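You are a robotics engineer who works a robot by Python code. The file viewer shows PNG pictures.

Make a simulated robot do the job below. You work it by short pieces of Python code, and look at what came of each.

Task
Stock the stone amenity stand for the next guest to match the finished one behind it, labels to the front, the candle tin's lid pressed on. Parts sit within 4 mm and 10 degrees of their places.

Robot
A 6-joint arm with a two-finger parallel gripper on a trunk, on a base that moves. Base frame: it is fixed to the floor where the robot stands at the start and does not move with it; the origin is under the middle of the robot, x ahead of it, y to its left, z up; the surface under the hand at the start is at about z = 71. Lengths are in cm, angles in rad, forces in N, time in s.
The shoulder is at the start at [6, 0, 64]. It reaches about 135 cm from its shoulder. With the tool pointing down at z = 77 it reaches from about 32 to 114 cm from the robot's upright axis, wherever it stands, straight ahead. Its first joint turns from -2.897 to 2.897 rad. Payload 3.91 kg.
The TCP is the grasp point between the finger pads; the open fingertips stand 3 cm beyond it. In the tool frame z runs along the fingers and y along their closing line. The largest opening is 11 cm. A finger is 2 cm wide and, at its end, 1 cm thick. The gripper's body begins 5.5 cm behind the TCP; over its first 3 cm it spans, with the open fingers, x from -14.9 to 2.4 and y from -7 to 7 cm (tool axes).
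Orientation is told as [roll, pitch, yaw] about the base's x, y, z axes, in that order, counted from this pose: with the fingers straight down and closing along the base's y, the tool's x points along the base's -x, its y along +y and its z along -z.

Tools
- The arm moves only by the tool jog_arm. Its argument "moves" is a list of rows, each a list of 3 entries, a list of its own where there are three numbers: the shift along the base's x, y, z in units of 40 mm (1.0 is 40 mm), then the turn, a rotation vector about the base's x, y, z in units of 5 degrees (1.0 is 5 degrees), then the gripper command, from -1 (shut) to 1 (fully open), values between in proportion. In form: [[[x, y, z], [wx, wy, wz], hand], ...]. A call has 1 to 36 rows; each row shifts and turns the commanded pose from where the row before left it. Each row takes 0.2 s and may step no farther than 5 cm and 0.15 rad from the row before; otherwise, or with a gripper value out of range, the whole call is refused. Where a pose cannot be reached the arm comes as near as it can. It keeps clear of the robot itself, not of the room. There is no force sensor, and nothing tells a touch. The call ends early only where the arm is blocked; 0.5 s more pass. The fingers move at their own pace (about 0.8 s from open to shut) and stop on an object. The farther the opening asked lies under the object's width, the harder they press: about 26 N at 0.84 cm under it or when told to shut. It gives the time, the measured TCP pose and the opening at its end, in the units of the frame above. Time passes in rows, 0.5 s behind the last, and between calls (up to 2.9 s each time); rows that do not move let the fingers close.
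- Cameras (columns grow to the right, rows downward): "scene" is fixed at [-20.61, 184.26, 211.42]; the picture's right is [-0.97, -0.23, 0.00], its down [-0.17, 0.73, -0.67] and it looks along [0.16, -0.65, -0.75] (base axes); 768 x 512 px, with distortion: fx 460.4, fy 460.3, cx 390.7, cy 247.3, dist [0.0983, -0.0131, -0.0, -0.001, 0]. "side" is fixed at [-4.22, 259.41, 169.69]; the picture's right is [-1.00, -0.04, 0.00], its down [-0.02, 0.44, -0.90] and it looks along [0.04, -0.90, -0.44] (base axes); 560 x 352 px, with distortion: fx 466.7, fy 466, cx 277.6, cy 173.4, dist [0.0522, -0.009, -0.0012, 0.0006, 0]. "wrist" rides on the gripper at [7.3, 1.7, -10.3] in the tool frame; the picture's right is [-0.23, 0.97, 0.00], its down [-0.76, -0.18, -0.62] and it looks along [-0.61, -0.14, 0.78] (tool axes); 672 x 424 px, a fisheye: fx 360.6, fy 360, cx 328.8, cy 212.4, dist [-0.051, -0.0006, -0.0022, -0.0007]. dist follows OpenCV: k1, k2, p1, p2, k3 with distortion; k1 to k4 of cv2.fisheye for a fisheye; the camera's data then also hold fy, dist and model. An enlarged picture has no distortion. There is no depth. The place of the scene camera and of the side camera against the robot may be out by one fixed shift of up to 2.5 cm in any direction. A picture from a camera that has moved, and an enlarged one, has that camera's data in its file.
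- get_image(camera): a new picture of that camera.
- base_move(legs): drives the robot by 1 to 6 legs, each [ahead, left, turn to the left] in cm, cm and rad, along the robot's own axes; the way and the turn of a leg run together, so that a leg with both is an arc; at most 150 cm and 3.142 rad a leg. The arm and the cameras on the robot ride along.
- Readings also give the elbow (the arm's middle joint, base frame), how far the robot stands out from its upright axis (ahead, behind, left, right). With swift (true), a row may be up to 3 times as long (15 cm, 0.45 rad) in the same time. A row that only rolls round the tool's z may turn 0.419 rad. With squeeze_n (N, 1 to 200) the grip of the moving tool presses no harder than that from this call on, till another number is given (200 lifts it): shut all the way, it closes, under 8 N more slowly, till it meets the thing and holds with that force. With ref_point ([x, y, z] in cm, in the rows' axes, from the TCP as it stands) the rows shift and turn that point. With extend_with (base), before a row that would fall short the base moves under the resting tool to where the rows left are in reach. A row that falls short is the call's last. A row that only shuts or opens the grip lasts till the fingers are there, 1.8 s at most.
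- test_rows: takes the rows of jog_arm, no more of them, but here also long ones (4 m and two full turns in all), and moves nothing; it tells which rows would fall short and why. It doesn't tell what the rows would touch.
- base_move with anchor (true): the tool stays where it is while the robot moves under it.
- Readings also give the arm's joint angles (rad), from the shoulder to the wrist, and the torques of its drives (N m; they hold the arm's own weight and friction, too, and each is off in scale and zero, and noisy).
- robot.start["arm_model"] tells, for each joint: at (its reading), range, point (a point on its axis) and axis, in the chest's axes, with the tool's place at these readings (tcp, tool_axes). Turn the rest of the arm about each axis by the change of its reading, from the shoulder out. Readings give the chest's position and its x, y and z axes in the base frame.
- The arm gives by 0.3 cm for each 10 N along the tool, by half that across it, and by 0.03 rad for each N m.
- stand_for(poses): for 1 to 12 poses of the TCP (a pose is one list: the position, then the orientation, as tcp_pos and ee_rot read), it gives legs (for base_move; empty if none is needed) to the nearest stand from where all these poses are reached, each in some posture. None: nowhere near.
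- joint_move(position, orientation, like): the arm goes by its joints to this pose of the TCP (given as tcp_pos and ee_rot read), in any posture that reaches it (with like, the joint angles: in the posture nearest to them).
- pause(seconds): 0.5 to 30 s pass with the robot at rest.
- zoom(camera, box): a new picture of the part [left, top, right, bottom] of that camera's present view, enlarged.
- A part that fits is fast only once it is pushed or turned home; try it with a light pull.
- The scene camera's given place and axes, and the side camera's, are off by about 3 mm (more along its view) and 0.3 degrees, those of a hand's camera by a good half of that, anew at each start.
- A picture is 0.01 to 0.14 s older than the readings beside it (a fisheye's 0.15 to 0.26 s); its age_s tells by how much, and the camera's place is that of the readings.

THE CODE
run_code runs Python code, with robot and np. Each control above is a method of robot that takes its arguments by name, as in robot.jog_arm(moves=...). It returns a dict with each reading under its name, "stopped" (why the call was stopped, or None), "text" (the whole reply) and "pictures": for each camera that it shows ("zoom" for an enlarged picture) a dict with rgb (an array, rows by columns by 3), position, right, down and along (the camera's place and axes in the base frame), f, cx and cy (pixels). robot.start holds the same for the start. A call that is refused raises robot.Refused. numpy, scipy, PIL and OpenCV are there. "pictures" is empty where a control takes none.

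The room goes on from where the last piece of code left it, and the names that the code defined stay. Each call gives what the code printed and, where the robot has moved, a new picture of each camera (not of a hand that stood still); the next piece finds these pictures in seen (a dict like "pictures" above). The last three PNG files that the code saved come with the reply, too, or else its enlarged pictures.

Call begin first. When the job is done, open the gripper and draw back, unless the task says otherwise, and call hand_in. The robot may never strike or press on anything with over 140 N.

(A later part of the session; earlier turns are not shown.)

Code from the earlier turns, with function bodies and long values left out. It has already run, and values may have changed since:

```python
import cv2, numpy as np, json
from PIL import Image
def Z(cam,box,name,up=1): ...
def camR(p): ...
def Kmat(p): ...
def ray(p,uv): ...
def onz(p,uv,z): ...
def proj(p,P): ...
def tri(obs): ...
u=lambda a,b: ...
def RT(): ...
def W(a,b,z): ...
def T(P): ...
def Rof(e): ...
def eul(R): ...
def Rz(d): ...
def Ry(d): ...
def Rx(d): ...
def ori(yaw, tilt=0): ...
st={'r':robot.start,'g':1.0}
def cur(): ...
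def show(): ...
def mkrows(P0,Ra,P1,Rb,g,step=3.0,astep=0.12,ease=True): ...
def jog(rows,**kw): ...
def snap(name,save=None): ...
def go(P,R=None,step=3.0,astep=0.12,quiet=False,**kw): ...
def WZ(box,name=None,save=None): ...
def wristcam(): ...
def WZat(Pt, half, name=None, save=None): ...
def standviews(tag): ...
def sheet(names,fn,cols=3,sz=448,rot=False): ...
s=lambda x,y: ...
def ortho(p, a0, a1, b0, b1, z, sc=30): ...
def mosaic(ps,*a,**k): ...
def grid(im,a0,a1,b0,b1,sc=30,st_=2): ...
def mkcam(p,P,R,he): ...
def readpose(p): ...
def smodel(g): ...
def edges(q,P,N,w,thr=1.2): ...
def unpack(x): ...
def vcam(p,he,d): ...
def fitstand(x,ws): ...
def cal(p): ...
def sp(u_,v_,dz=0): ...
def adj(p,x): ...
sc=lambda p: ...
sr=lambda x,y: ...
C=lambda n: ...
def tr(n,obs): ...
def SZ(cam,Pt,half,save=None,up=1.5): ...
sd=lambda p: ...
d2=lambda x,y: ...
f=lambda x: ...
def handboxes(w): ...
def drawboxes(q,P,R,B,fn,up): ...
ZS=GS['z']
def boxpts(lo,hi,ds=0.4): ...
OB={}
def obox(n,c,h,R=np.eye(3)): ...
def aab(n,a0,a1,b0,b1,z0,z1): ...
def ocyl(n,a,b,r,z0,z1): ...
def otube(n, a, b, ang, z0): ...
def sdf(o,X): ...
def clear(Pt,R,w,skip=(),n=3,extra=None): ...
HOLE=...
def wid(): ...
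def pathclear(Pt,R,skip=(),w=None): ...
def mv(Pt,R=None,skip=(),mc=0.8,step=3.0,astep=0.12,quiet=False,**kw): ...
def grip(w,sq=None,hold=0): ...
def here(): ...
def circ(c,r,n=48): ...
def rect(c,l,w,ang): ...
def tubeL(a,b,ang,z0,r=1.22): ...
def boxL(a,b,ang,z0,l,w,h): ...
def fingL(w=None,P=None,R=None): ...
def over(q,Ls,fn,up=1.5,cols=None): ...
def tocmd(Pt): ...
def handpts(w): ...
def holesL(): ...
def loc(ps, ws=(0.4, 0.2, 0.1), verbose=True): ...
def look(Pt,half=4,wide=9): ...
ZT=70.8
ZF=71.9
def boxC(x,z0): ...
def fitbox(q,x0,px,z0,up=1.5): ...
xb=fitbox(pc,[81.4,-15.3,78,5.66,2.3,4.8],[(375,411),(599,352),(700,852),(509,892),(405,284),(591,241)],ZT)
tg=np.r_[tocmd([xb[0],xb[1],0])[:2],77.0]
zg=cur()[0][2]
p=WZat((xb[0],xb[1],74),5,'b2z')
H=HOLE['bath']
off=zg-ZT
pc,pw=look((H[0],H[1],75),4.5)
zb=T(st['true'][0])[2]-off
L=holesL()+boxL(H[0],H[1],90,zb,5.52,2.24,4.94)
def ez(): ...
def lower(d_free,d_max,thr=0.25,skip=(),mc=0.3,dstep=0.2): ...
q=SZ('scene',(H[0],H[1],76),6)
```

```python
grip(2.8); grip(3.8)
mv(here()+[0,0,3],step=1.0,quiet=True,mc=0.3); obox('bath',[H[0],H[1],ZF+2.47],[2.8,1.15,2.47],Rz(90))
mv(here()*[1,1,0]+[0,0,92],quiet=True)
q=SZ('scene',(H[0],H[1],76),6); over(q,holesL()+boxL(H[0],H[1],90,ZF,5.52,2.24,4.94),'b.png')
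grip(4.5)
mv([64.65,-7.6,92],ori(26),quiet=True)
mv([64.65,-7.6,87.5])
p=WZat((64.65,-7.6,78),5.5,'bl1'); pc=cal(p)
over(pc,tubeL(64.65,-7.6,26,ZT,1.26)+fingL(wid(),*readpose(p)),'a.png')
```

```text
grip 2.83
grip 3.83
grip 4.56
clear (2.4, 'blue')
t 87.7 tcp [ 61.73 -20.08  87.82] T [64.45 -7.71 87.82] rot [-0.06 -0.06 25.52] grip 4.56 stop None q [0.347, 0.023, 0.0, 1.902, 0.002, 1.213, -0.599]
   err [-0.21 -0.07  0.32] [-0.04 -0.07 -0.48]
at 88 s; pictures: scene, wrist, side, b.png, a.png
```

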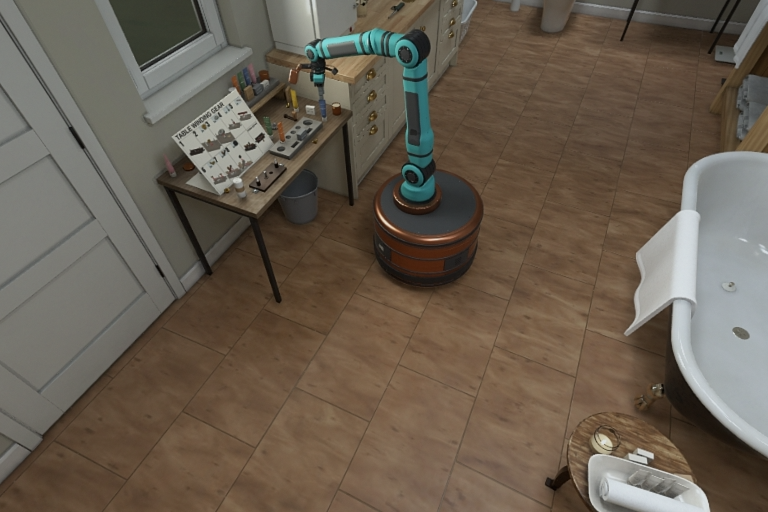

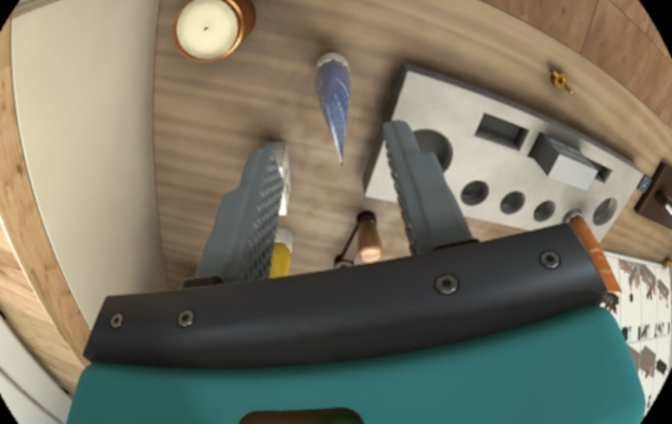

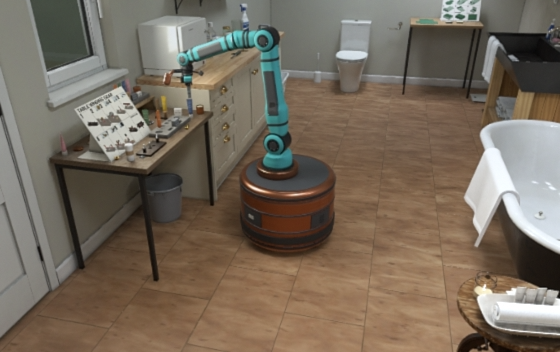

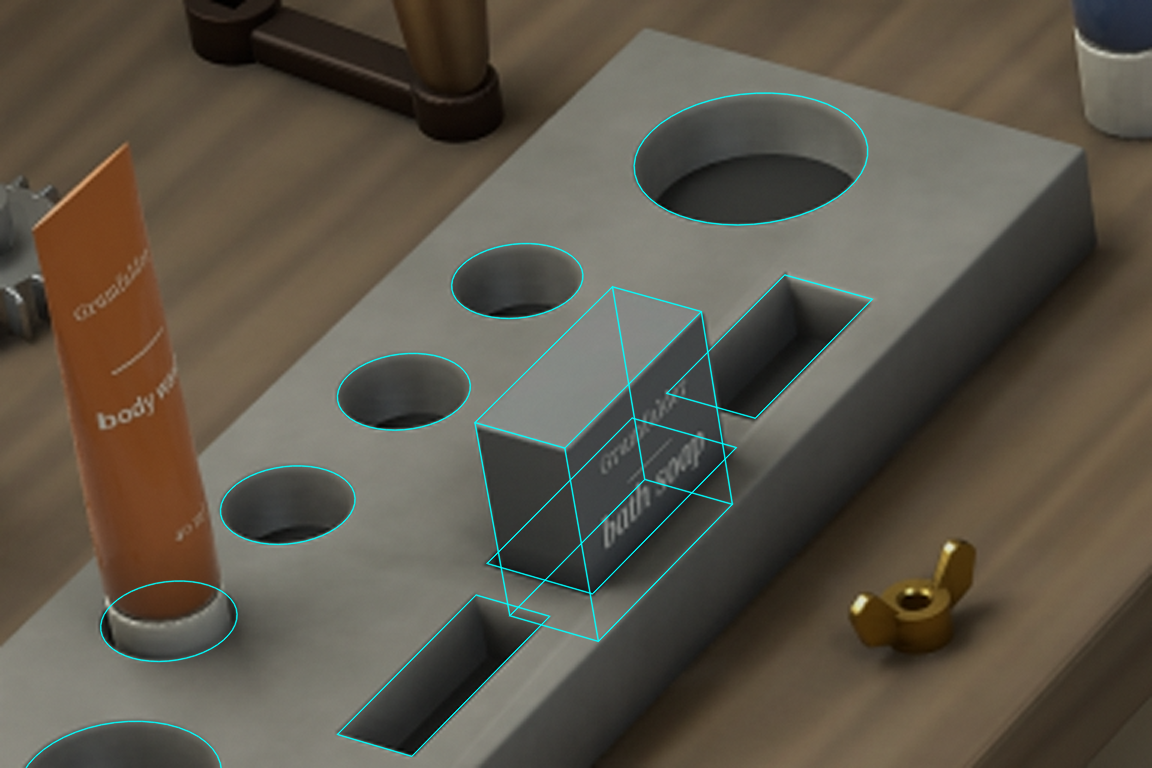

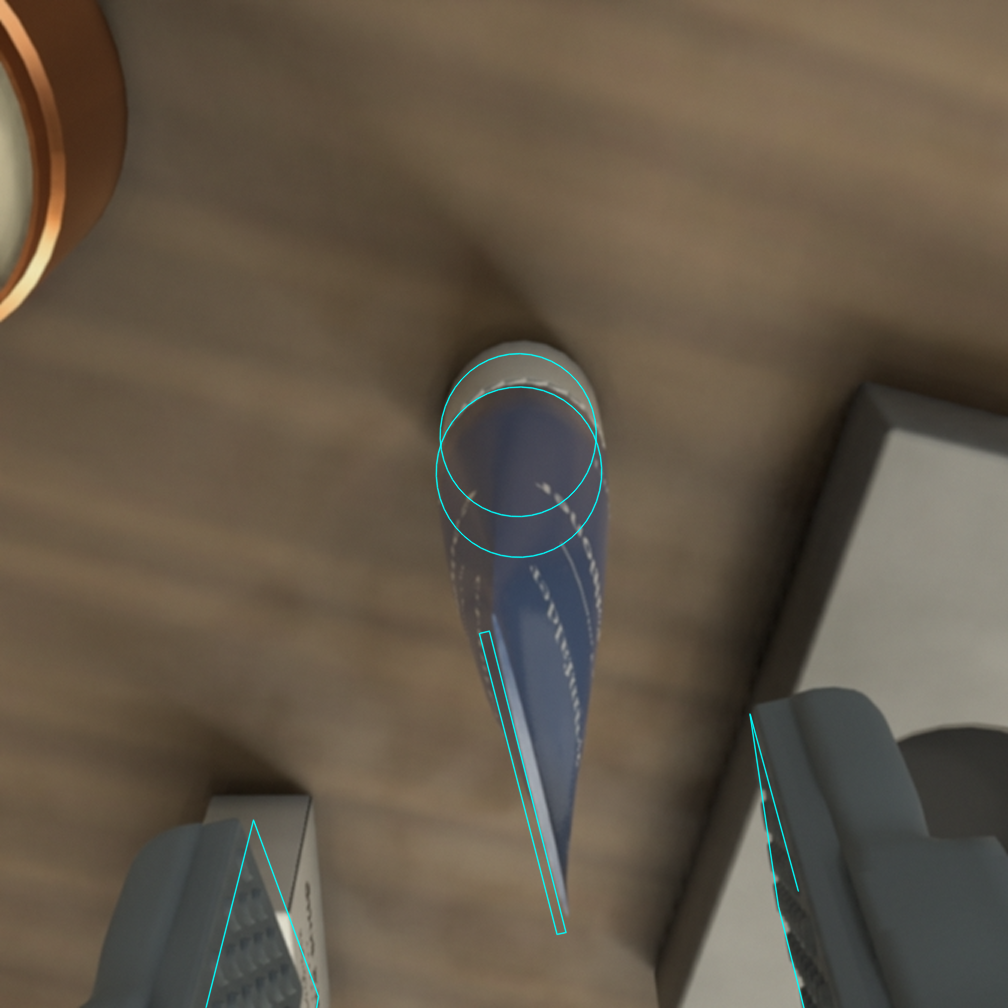

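```python
def fittube(pc,cap,near,far,ang):
    ex=Rz(ang)@[1,0,0]
    n_=T(onz(pc,u(*near),ZT+12.15)); f_=T(onz(pc,u(*far),ZT+12.15)); c1=T(onz(pc,u(*cap),ZT))+1.26*ex
    an=np.degrees(np.arctan2(*(f_-n_)[1::-1])); print(c1,(n_+f_)/2,an,np.linalg.norm(f_-n_))
    return (c1+(n_+f_)/2)/2,an
def picktube(name,c,an):
    tg=np.r_[tocmd(c)[:2],81.2]; tg[:2]+=(Rz(an)@[0,0.04,0])[:2]
    mv([tg[0],tg[1],86.5],ori(an),skip=[name],quiet=True); mv(tg,skip=[name],step=1.5)
    grip(2.6); grip(0,sq=10,hold=2); zg=cur()[0][2]; del OB[name]
    mv(here()+[0,0,2.0],step=1.0,quiet=True); return zg-ZT
def hoverhole(name,yaw,off,r=1.26,h=2.1,dz=0.4,zt=96,pre=(0.1,-0.1)):
    H=HOLE[name]
    mv([H[0]+pre[0],H[1]+pre[1],zt],ori(yaw),quiet=True,step=2.5)
    mv([H[0]+pre[0],H[1]+pre[1],ZS+off+dz+1.5],step=2,quiet=True)
    mv(here()-[0,0,1.5],step=0.7); chkhole(name,off,r,h)
def chkhole(name,off,r=1.26,h=2.1):
    H=HOLE[name]; pc,pw=look((H[0],H[1],74),2.7+r); zb=T(st['true'][0])[2]-off; print('zb',zb)
    L=holesL()+[circ((H[0],H[1],zb),r),circ((H[0],H[1],zb+h),r)]
    over(pc,L,'a.png'); q=SZ('scene',(H[0],H[1],76),6); over(q,L,'b.png'); st['pc']=pc; st['q']=q; st['zb']=zb
c,an=fittube(pc,(522,341),(494,616),(567,912),26)
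off=picktube('blue',c,an)
mv(here()*[1,1,0]+[0,0,92],quiet=True,step=2.5)
hoverhole('blue',90,off,zt=92)
```

```text
[64.37 -7.3  70.8 ] [64.45 -7.56 82.95] 25.79695020887082 3.3944536642713956
clear (3.7, 'blue')
t 89.9 tcp [ 61.88 -19.79  81.5 ] T [64.55 -7.39 81.5 ] rot [-0.06 -0.06 25.52] grip 4.56 stop None q [0.342, 0.058, 0.0, 1.984, 0.002, 1.096, -0.593]
   err [-0.06 -0.1   0.3 ] [-0.04 -0.07 -0.27]
grip 2.65
grip 1.61
clear (5.7, 'orange')
t 101.0 tcp [72.56 -2.32 84.84] T [71.63 11.82 84.84] rot [-0.17 -0.17 89.58] grip 1.61 stop None q [0.035, 0.154, 0.0, 1.801, 0.002, 1.182, -1.405]
   err [-0.1   0.01  0.38] [ 0.13 -0.2  -0.42]
loc n 147 med 0.33 dT [0.01 0.06 0.08] drot [-0.02  0.36  0.15]
true tcp [71.64 11.87 84.92] [ 0.28 -0.05 89.8 ]
zb 74.1726339450276
at 101 s; pictures: scene, wrist, side, a.png, b.png
```

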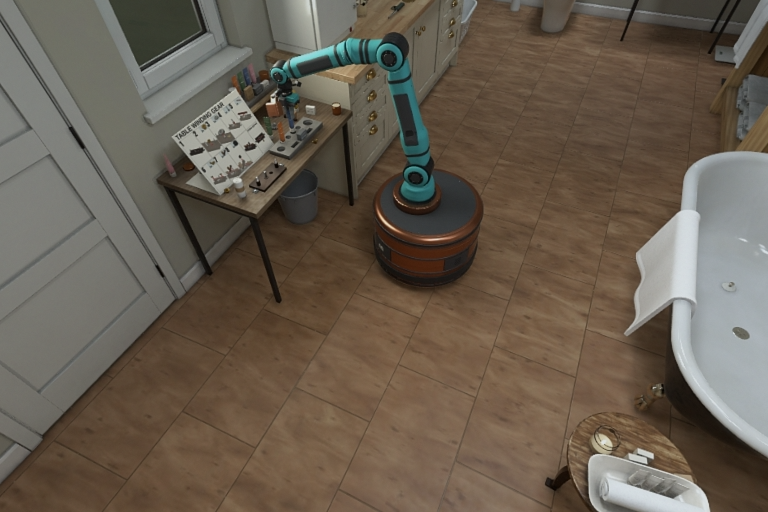

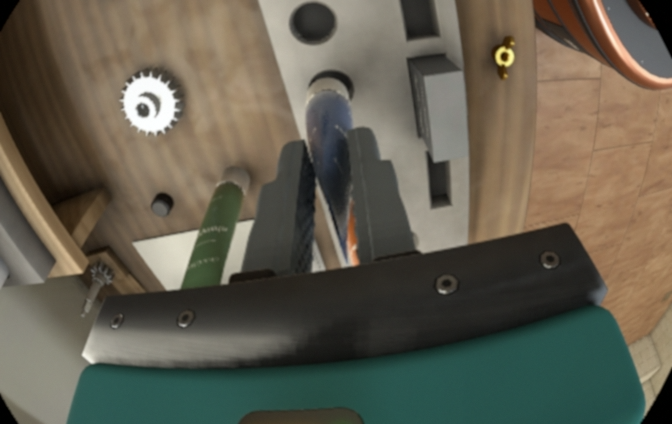

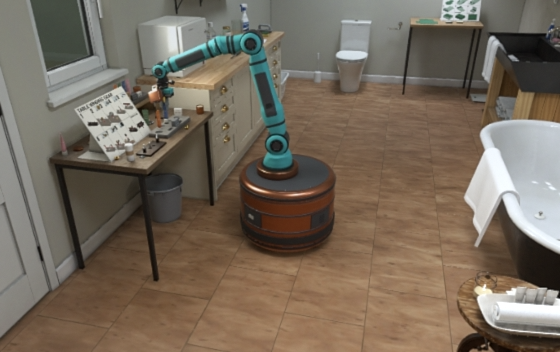

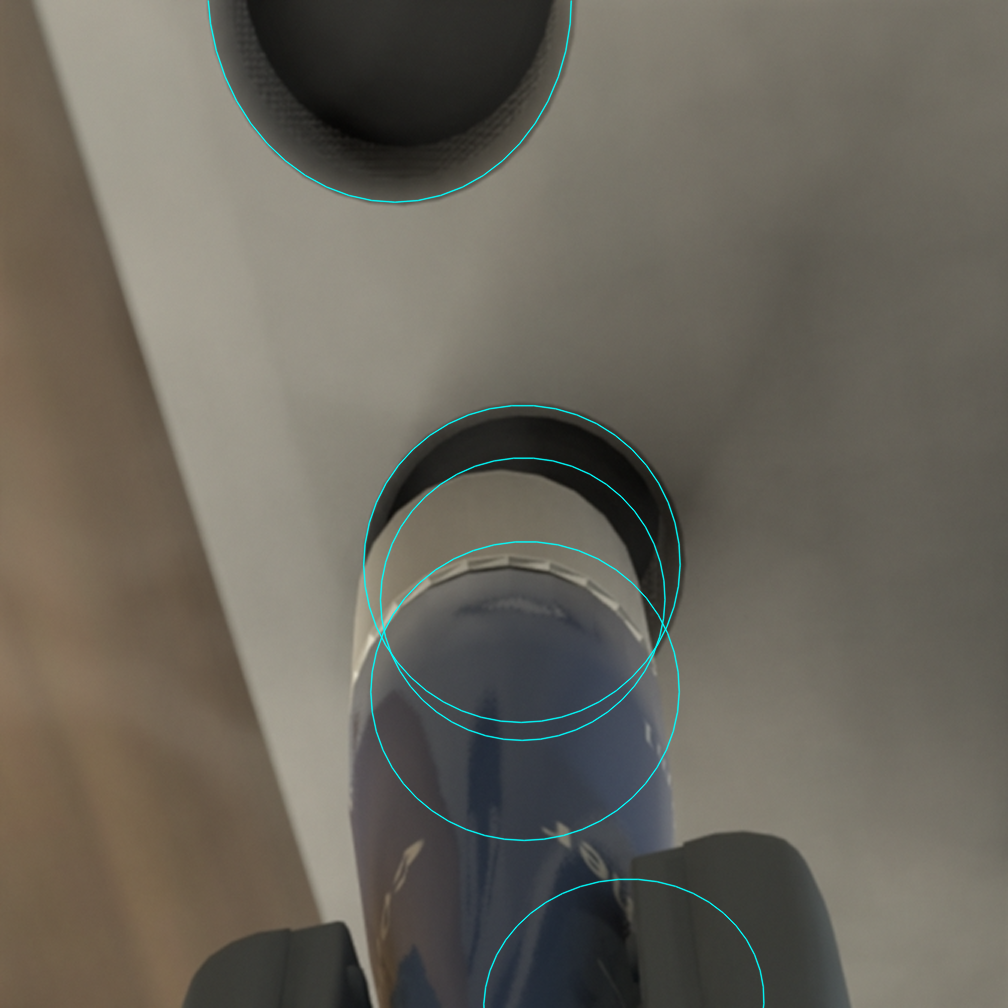

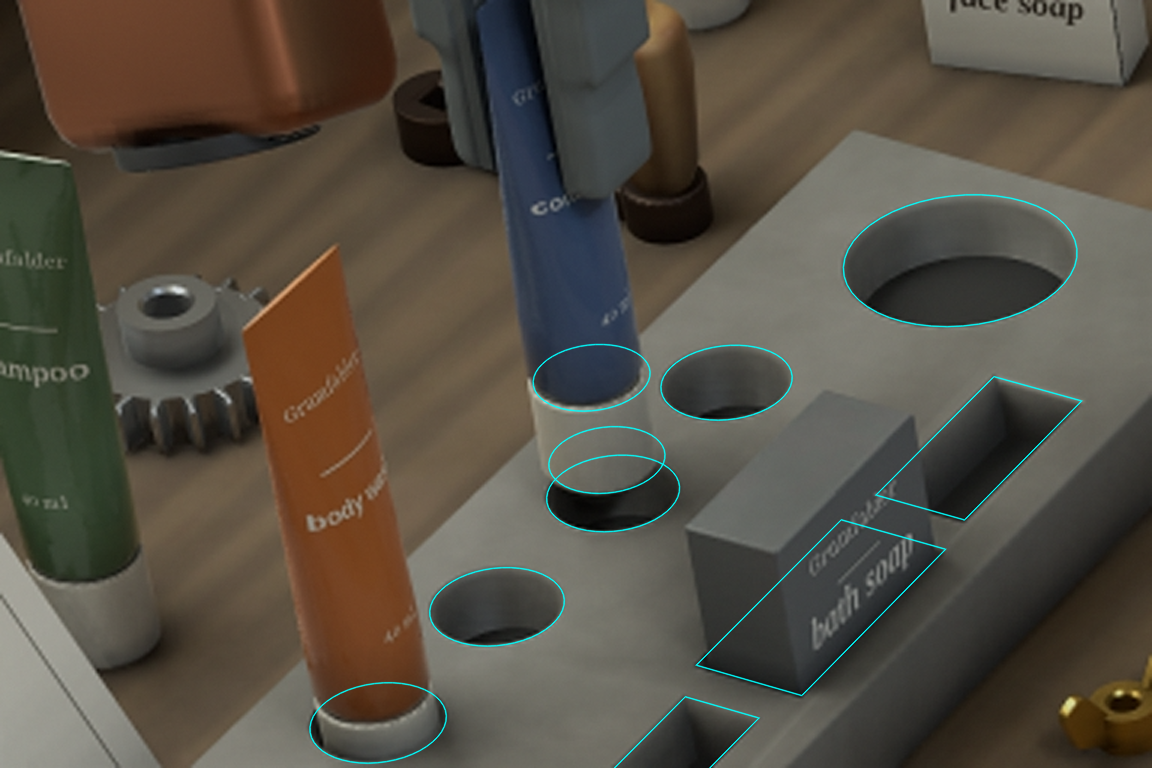

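```python
def pxoff(q,Pt,dpx,up=1.5):
    uv=proj(q,W(*Pt))[0]+np.array(dpx)/up; return T(onz(q,uv,Pt[2]))-np.array(Pt)
H=HOLE['blue']; d=pxoff(st['pc'],(H[0],H[1],st['zb']),(-22,12)); print(d, pxoff(st['q'],(H[0],H[1],st['zb']),(-9,2)))
mv(here()-d*[1,0.8,0]-[0,0,0.5],step=1)
chkhole('blue',off)
```

```text
[0.21 0.06 0.  ] [0.14 0.15 0.  ]
clear (5.2, 'orange')
t 101.5 tcp [72.42 -2.36 84.16] T [71.5  11.75 84.16] rot [-0.06 -0.17 89.58] grip 1.61 stop None q [0.037, 0.154, 0.0, 1.812, 0.002, 1.171, -1.407]
   err [-0.02 -0.03  0.2 ] [ 0.16 -0.09 -0.42]
loc n 142 med 0.34 dT [-0.02  0.09  0.27] drot [-0.06  0.4   0.27]
true tcp [71.48 11.84 84.43] [ 0.35 -0.07 89.79]
zb 73.68321293454267
at 102 s; pictures: scene, wrist, side, a.png, b.png
```

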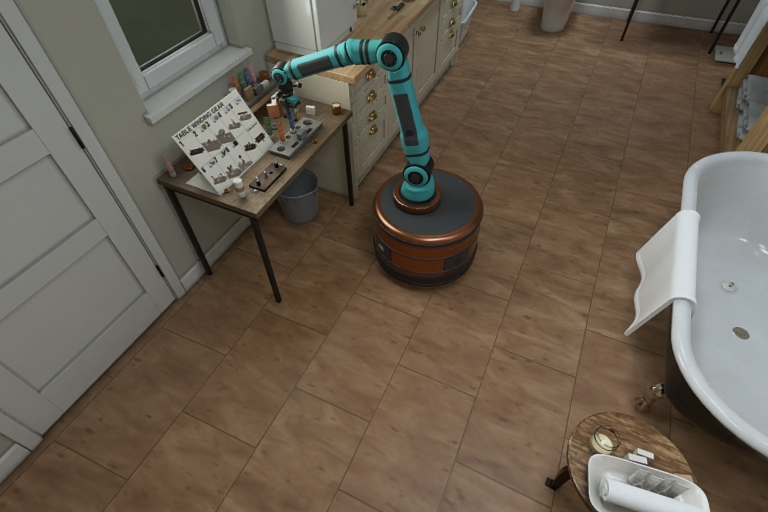

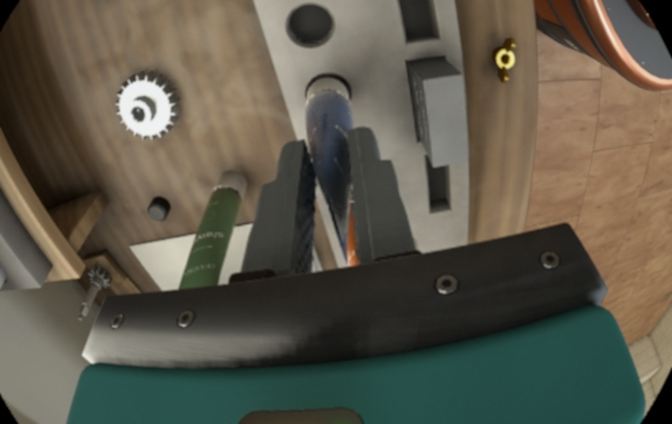

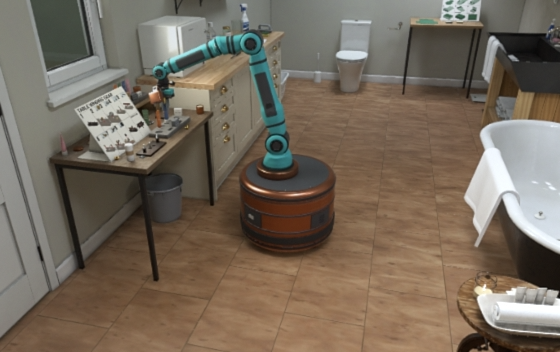

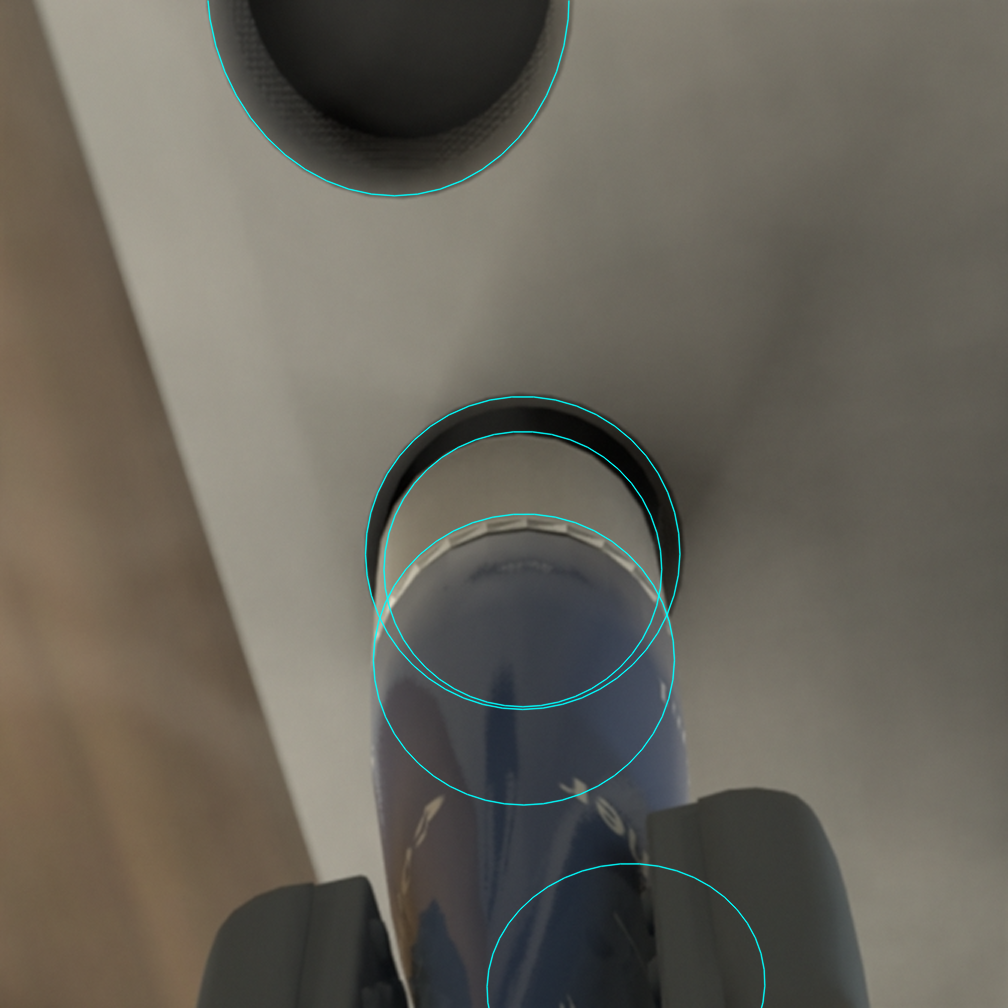

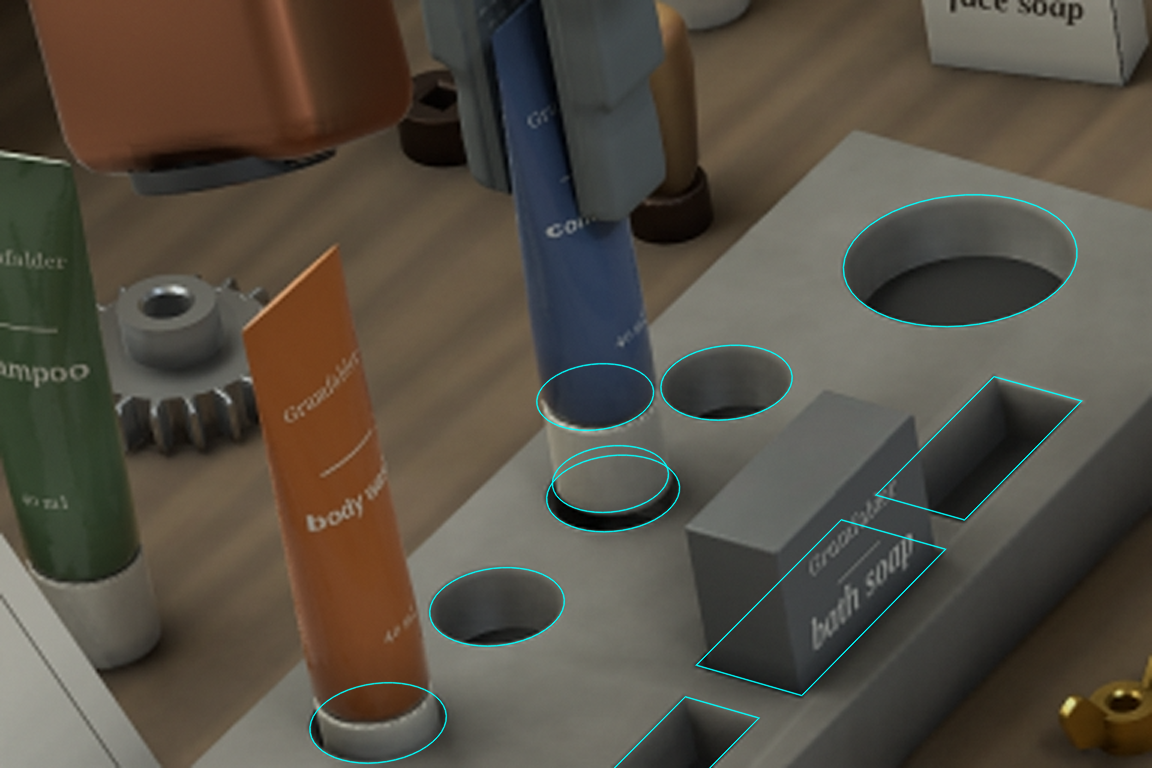

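```python
def reltube(name,yaw=90):
    H=HOLE[name]; grip(2.3); grip(3.6); mv(here()+[0,0,7],step=1.5,quiet=True); otube(name,H[0],H[1],yaw,ZF)
    q=SZ('scene',(H[0],H[1],78),8); over(q,holesL()+tubeL(H[0],H[1],90,ZF,1.26)[2:],'c.png')
ok=lower(1.5,1.9,0.2)
assert ok
reltube('blue')
def tcpfor(tip,R,d=2.25): return np.array(tip,float)-RT().T@R@[0,0,d]
Rf=ori(13.4,20); Pf=tcpfor([74.4,-10.2,74.1],Rf); print(Pf,clear(Pf,Rf,4,['face'],4))
H=HOLE['face']; print(clear(tcpfor([H[0],H[1],75.2],ori(90,20)),ori(90,20),3.4,[],4))
mv(here()+[0,0,2],quiet=True); grip(4.0)
mv([Pf[0],Pf[1],91],Rf,quiet=True)
mv([Pf[0],Pf[1],81])
p=WZat((74.4,-10.2,73.5),4.5,'f1'); pc=cal(p)
over(pc,boxL(74.4,-10.2,13.4,ZT,4.6,1.85,4.1)+fingL(wid(),*readpose(p)),'a.png')
```

```text
dz 0.5 ez 0.08
 dz 1.0 ez 0.11
 dz 1.5 ez 0.11
 dz 1.7 ez 0.24
grip 2.31
grip 3.59
[ 73.65 -10.38  76.21] [(1.9, 'yellow'), (2.3, 'table'), (4.5, 'stand'), (5.9, 'tin')]
[(0.8, 'stand'), (2.5, 'blue'), (2.6, 'bath'), (3.4, 'table')]
grip 4.01
clear (3.1, 'face')
t 115.2 tcp [ 70.02 -24.53  81.29] T [ 73.45 -10.46  81.29] rot [ -0.06 -20.05  13.38] grip 4.01 stop None q [0.412, 0.115, 0.0, 1.943, 0.213, 0.775, -0.579]
   err [-0.21 -0.04  0.29] [-0.05 -0.06 -0.04]
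at 115 s; pictures: scene, wrist, side, c.png, a.png
```

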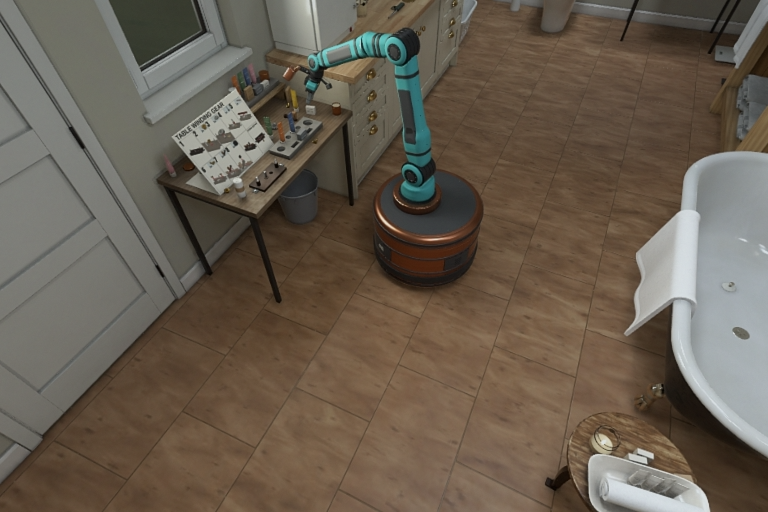

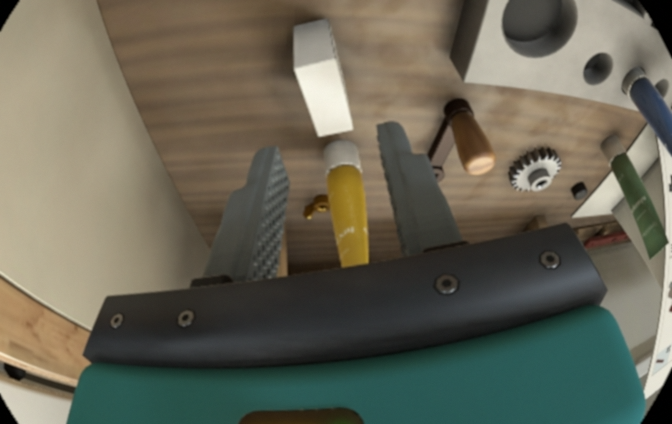

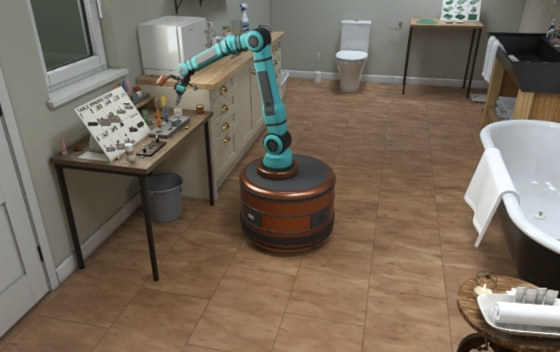

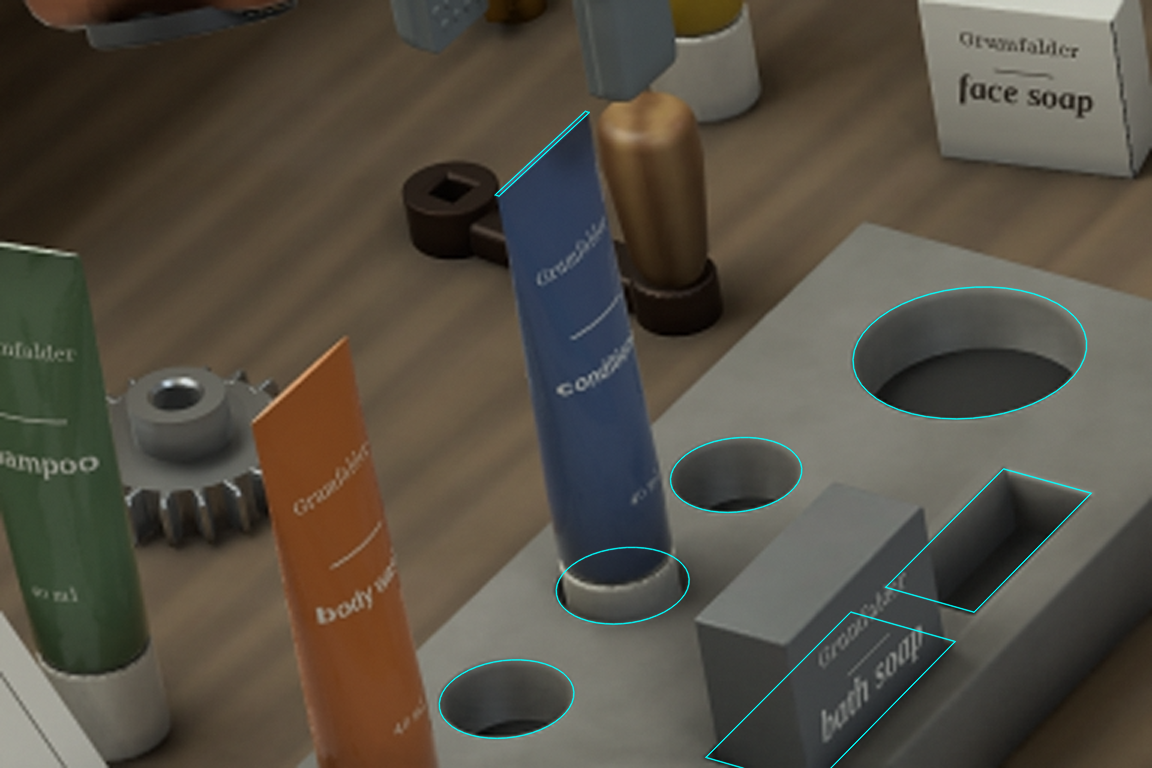

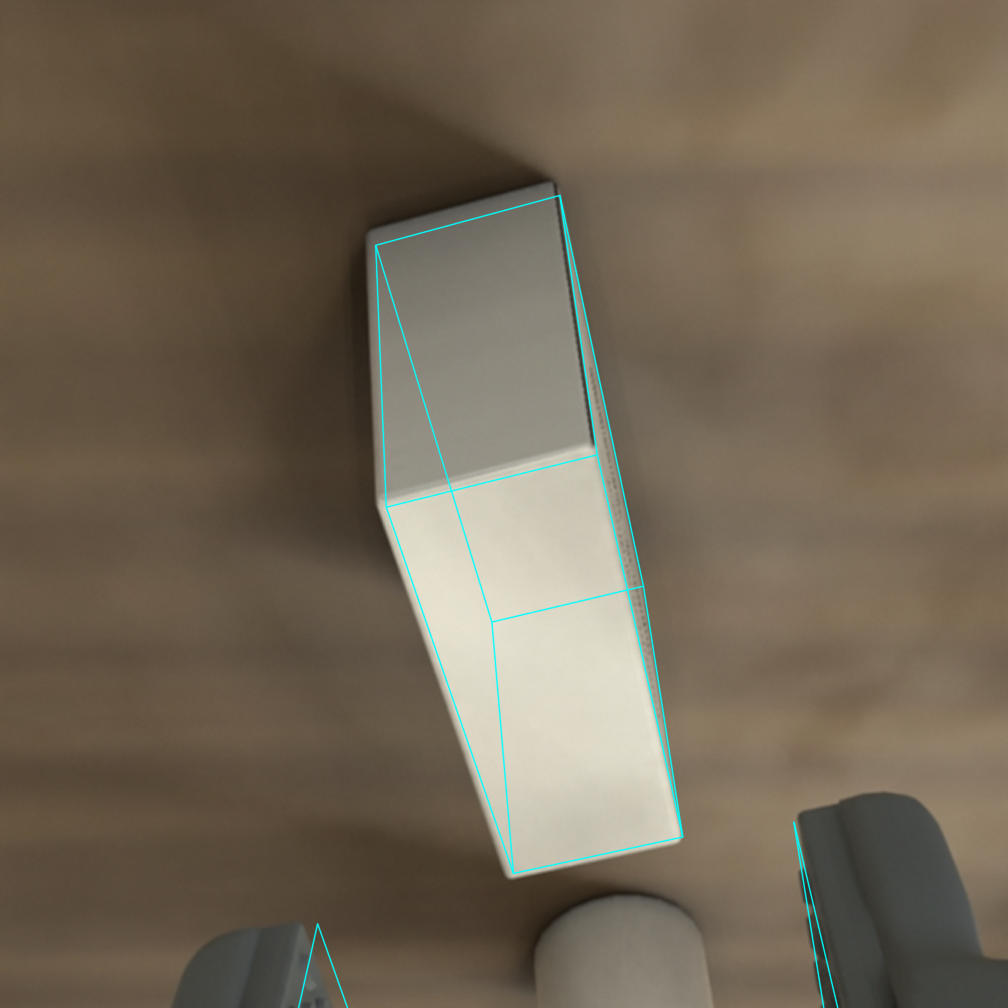

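```python
xb=fitbox(pc,[74.4,-10.2,13.4,4.6,1.85,4.1],[(366,233),(555,181),(378,501),(595,444),(508,880),(682,840)],ZT)
Rf=ori(xb[2],20); tg=tocmd(tcpfor([xb[0],xb[1],74.3],Rf)); print(tg)
mv([tg[0],tg[1],79],Rf,skip=['face'],quiet=True)
mv(tg,skip=['face'],step=1.0)
grip(2.7); grip(0,sq=12,hold=2)
Pg,Rg=cur(); rel=Rg.T@(W(xb[0],xb[1],ZT)-Pg); print('rel',rel)
del OB['face']
mv(here()+[0,0,3],step=1.0,quiet=True)
mv(here()*[1,1,0]+[0,0,90],step=2.5,quiet=True)
H=HOLE['face']; Rp=ori(90,20)
tp=np.array([H[0]+0.1,H[1]-0.1,ZS+0.3])-T(Rp@rel)
mv([tp[0],tp[1],90],Rp,step=2.5,quiet=True)
mv(tp+[0,0,2],step=2,quiet=True); mv(tp,step=0.8)
def chkslot(name,rel,dims,half=4.5):
    H=HOLE[name]; pc,pw=look((H[0],H[1],75),half); B=T(st['true'][0]+st['true'][1]@rel); print('bottom',B,'off',B-H)
    L=holesL()+boxL(H[0],H[1],90,B[2],*dims); over(pc,L,'a.png')
    q=SZ('scene',(H[0],H[1],76),6); over(q,L,'b.png'); st['pc']=pc; st['q']=q; st['zb']=B[2]
chkslot('face',rel,xb[3:])
```

```text
box [ 74.34 -10.24  13.35   4.72   1.89   4.17] [2, 1, 6, 5, 7, 4] res 1.2
[ 73.79 -10.33  76.12]
clear (1.8, 'yellow')
t 117.0 tcp [ 70.24 -24.58  76.28] T [ 73.68 -10.47  76.28] rot [ -0.06 -20.05  13.38] grip 4.01 stop None q [0.41, 0.154, 0.0, 1.993, 0.236, 0.688, -0.606]
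   err [-0.14 -0.11  0.16] [-0.05 -0.06  0.  ]
grip 2.78
grip 1.82
rel [1.24 0.08 5.4 ]
clear (2.6, 'bath')
t 129.3 tcp [65.2  -6.45 79.42] T [65.21  6.34 79.42] rot [  0.23 -20.23  89.75] grip 1.82 stop None q [0.23, 0.084, 0.0, 2.019, 0.401, 1.086, -1.798]
   err [-0.18  0.04  0.31] [ 0.26  0.17 -0.17]
loc n 126 med 0.32 dT [-0.1  -0.05 -0.02] drot [-0.05  0.09  0.2 ]
true tcp [65.11  6.29 79.4 ] [  0.21 -20.19  89.93]
bottom [65.01  6.98 73.9 ] off [-0.2  -0.13  0.59]
at 129 s; pictures: scene, wrist, side, a.png, b.png
```

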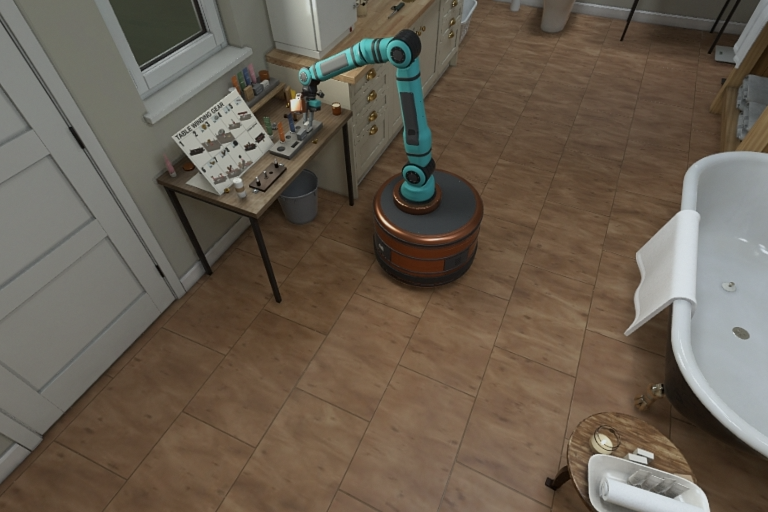

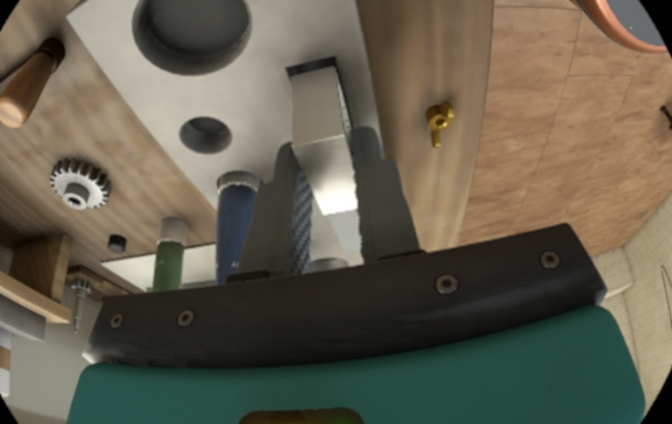

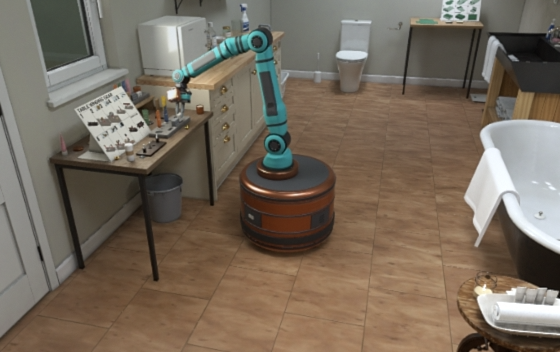

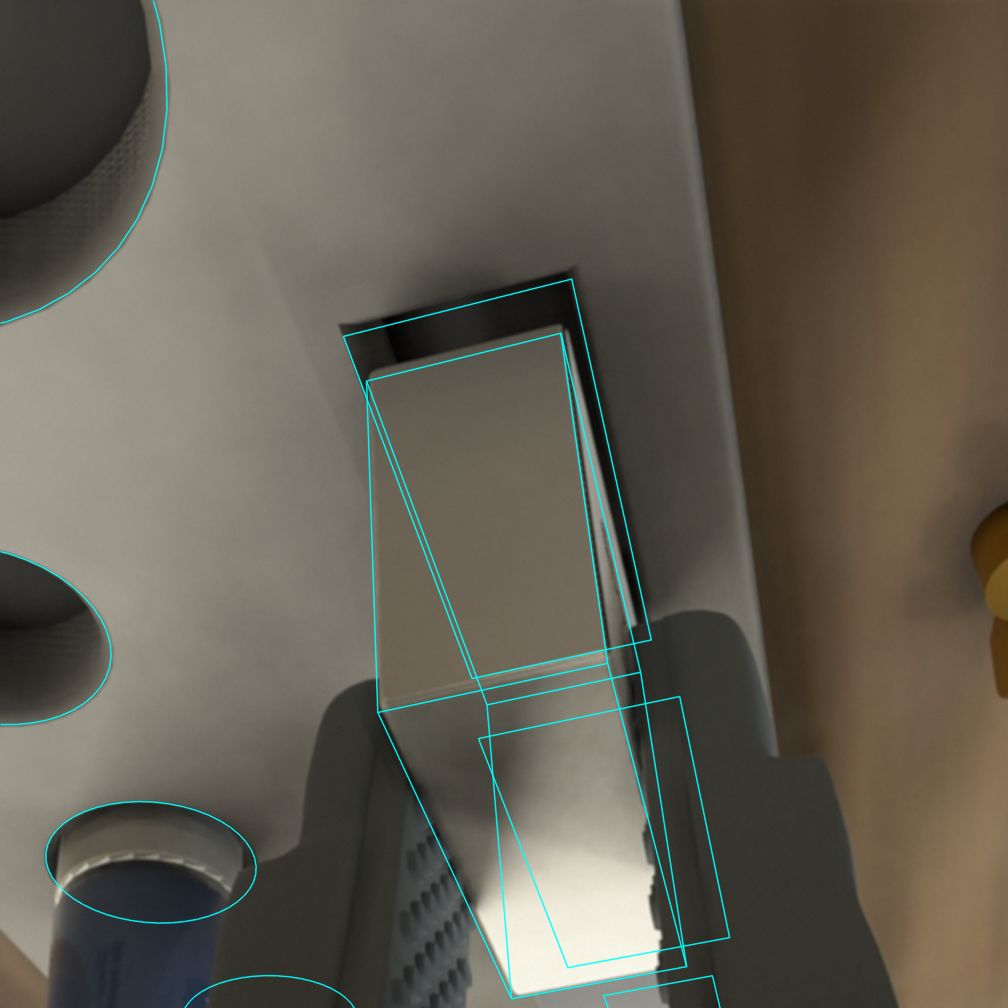

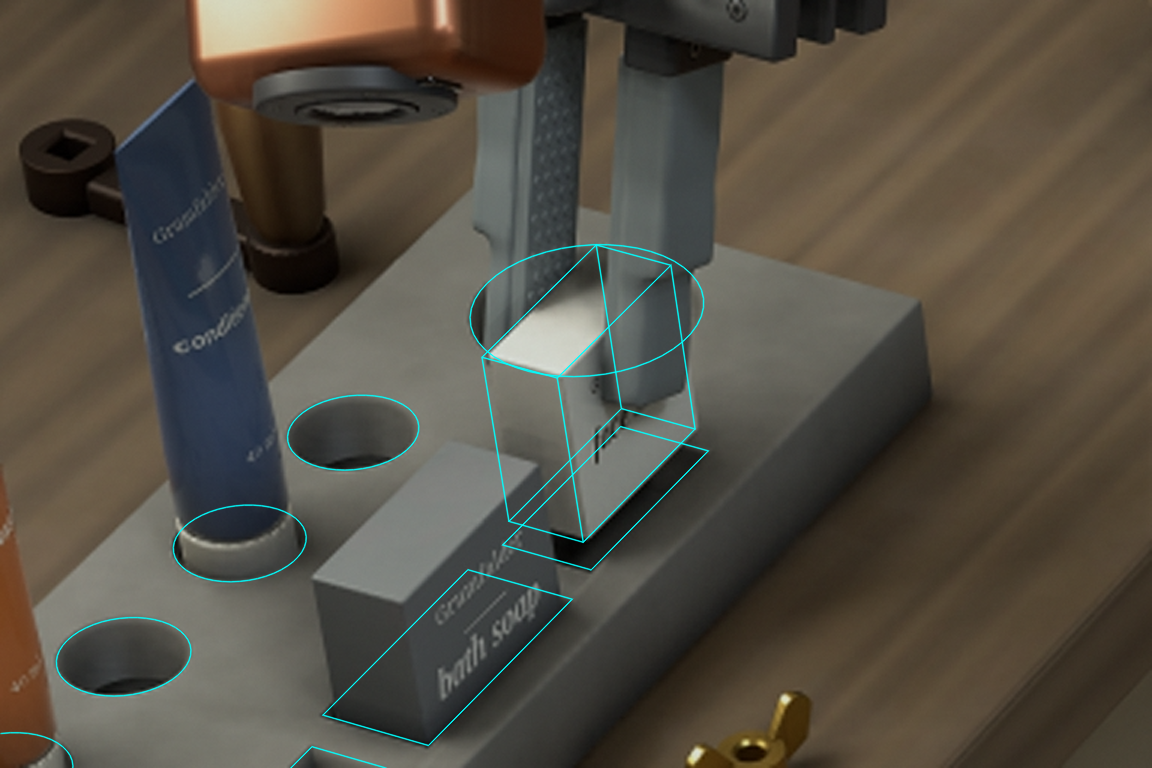

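```python
mv(here()+[0.05,0.02,0],quiet=True)
ok=lower(1.7,2.1,0.15); assert ok
grip(2.4); grip(3.3)
mv(here()+[0,0,3],step=1.0,quiet=True,mc=0.3); obox('face',[H[0],H[1],ZF+2.08],[2.35,.95,2.08],Rz(90))
mv(here()*[1,1,0]+[0,0,92],quiet=True)
q=SZ('scene',(H[0],H[1],76),6); over(q,holesL()+boxL(H[0],H[1],90,ZF,*xb[3:]),'b.png')
Rb=ori(13,22); Pb=tcpfor([91.6,-16.0,77.5],Rb); print(Pb,clear(Pb,Rb,7,['buds'],5))
H=HOLE['buds']; print(clear(tcpfor([H[0],H[1],78.6],ori(0,22)),ori(0,22),6.4,[],4))
grip(7.0)
mv([Pb[0]-4,Pb[1],94],Rb,quiet=True)
mv([Pb[0],Pb[1],85])
p=WZat((91.6,-16,75.5),5.5,'c1'); pc=cal(p)
over(pc,boxL(91.6,-16,103,ZT,5.15,1.5,7.6)+fingL(wid(),*readpose(p)),'a.png')
q=SZ('scene',(89,-16,82),11,'c.png')
```

```text
dz 0.57 ez 0.05
 dz 1.13 ez 0.44
early contact
Traceback (most recent call last):
  File "code32", line 3, in <module>
    ok=lower(1.7,2.1,0.15); assert ok
                                   ^^
AssertionError
at 132 s; pictures: scene, wrist, side
```

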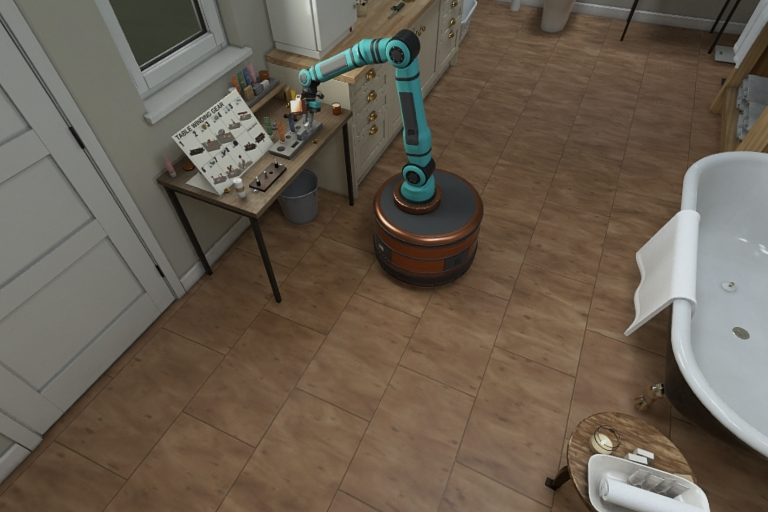

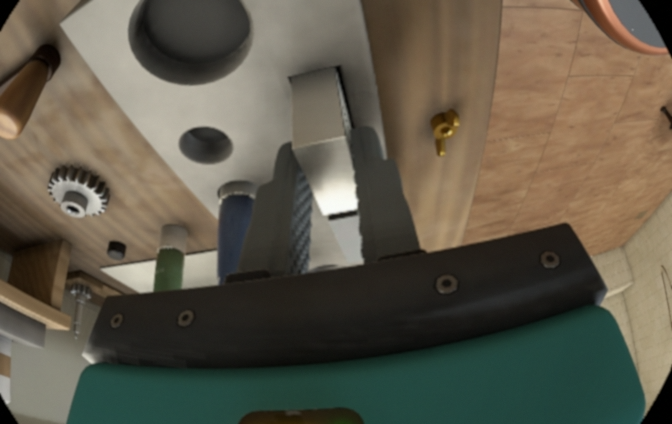

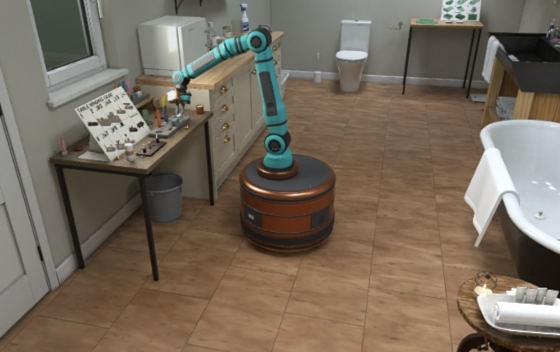

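```python
show(); chkslot('face',rel,xb[3:],3.5)
Image.fromarray(st['pc']['rgb']).resize((1008,1008),Image.LANCZOS).save('a.png')
q=SZ('scene',(H[0],H[1],75),3,'b.png'); q=SZ('side',(H[0],H[1],75),3,'c.png',2)
```

```text
t 131.9 tcp [65.34 -6.46 78.72] T [65.35  6.35 78.72] rot [  0.4 -20.4  89.7] grip 1.86 stop None q [0.23, 0.094, 0.0, 2.023, 0.407, 1.077, -1.806]
loc n 92 med 0.29 dT [-0.13 -0.1  -0.09] drot [-0.09 -0.16  0.05]
true tcp [65.22  6.26 78.63] [  0.07 -20.34  89.97]
bottom [65.13  6.97 73.13] off [-0.08 -0.15 -0.18]
at 132 s; pictures: a.png, b.png, c.png
```

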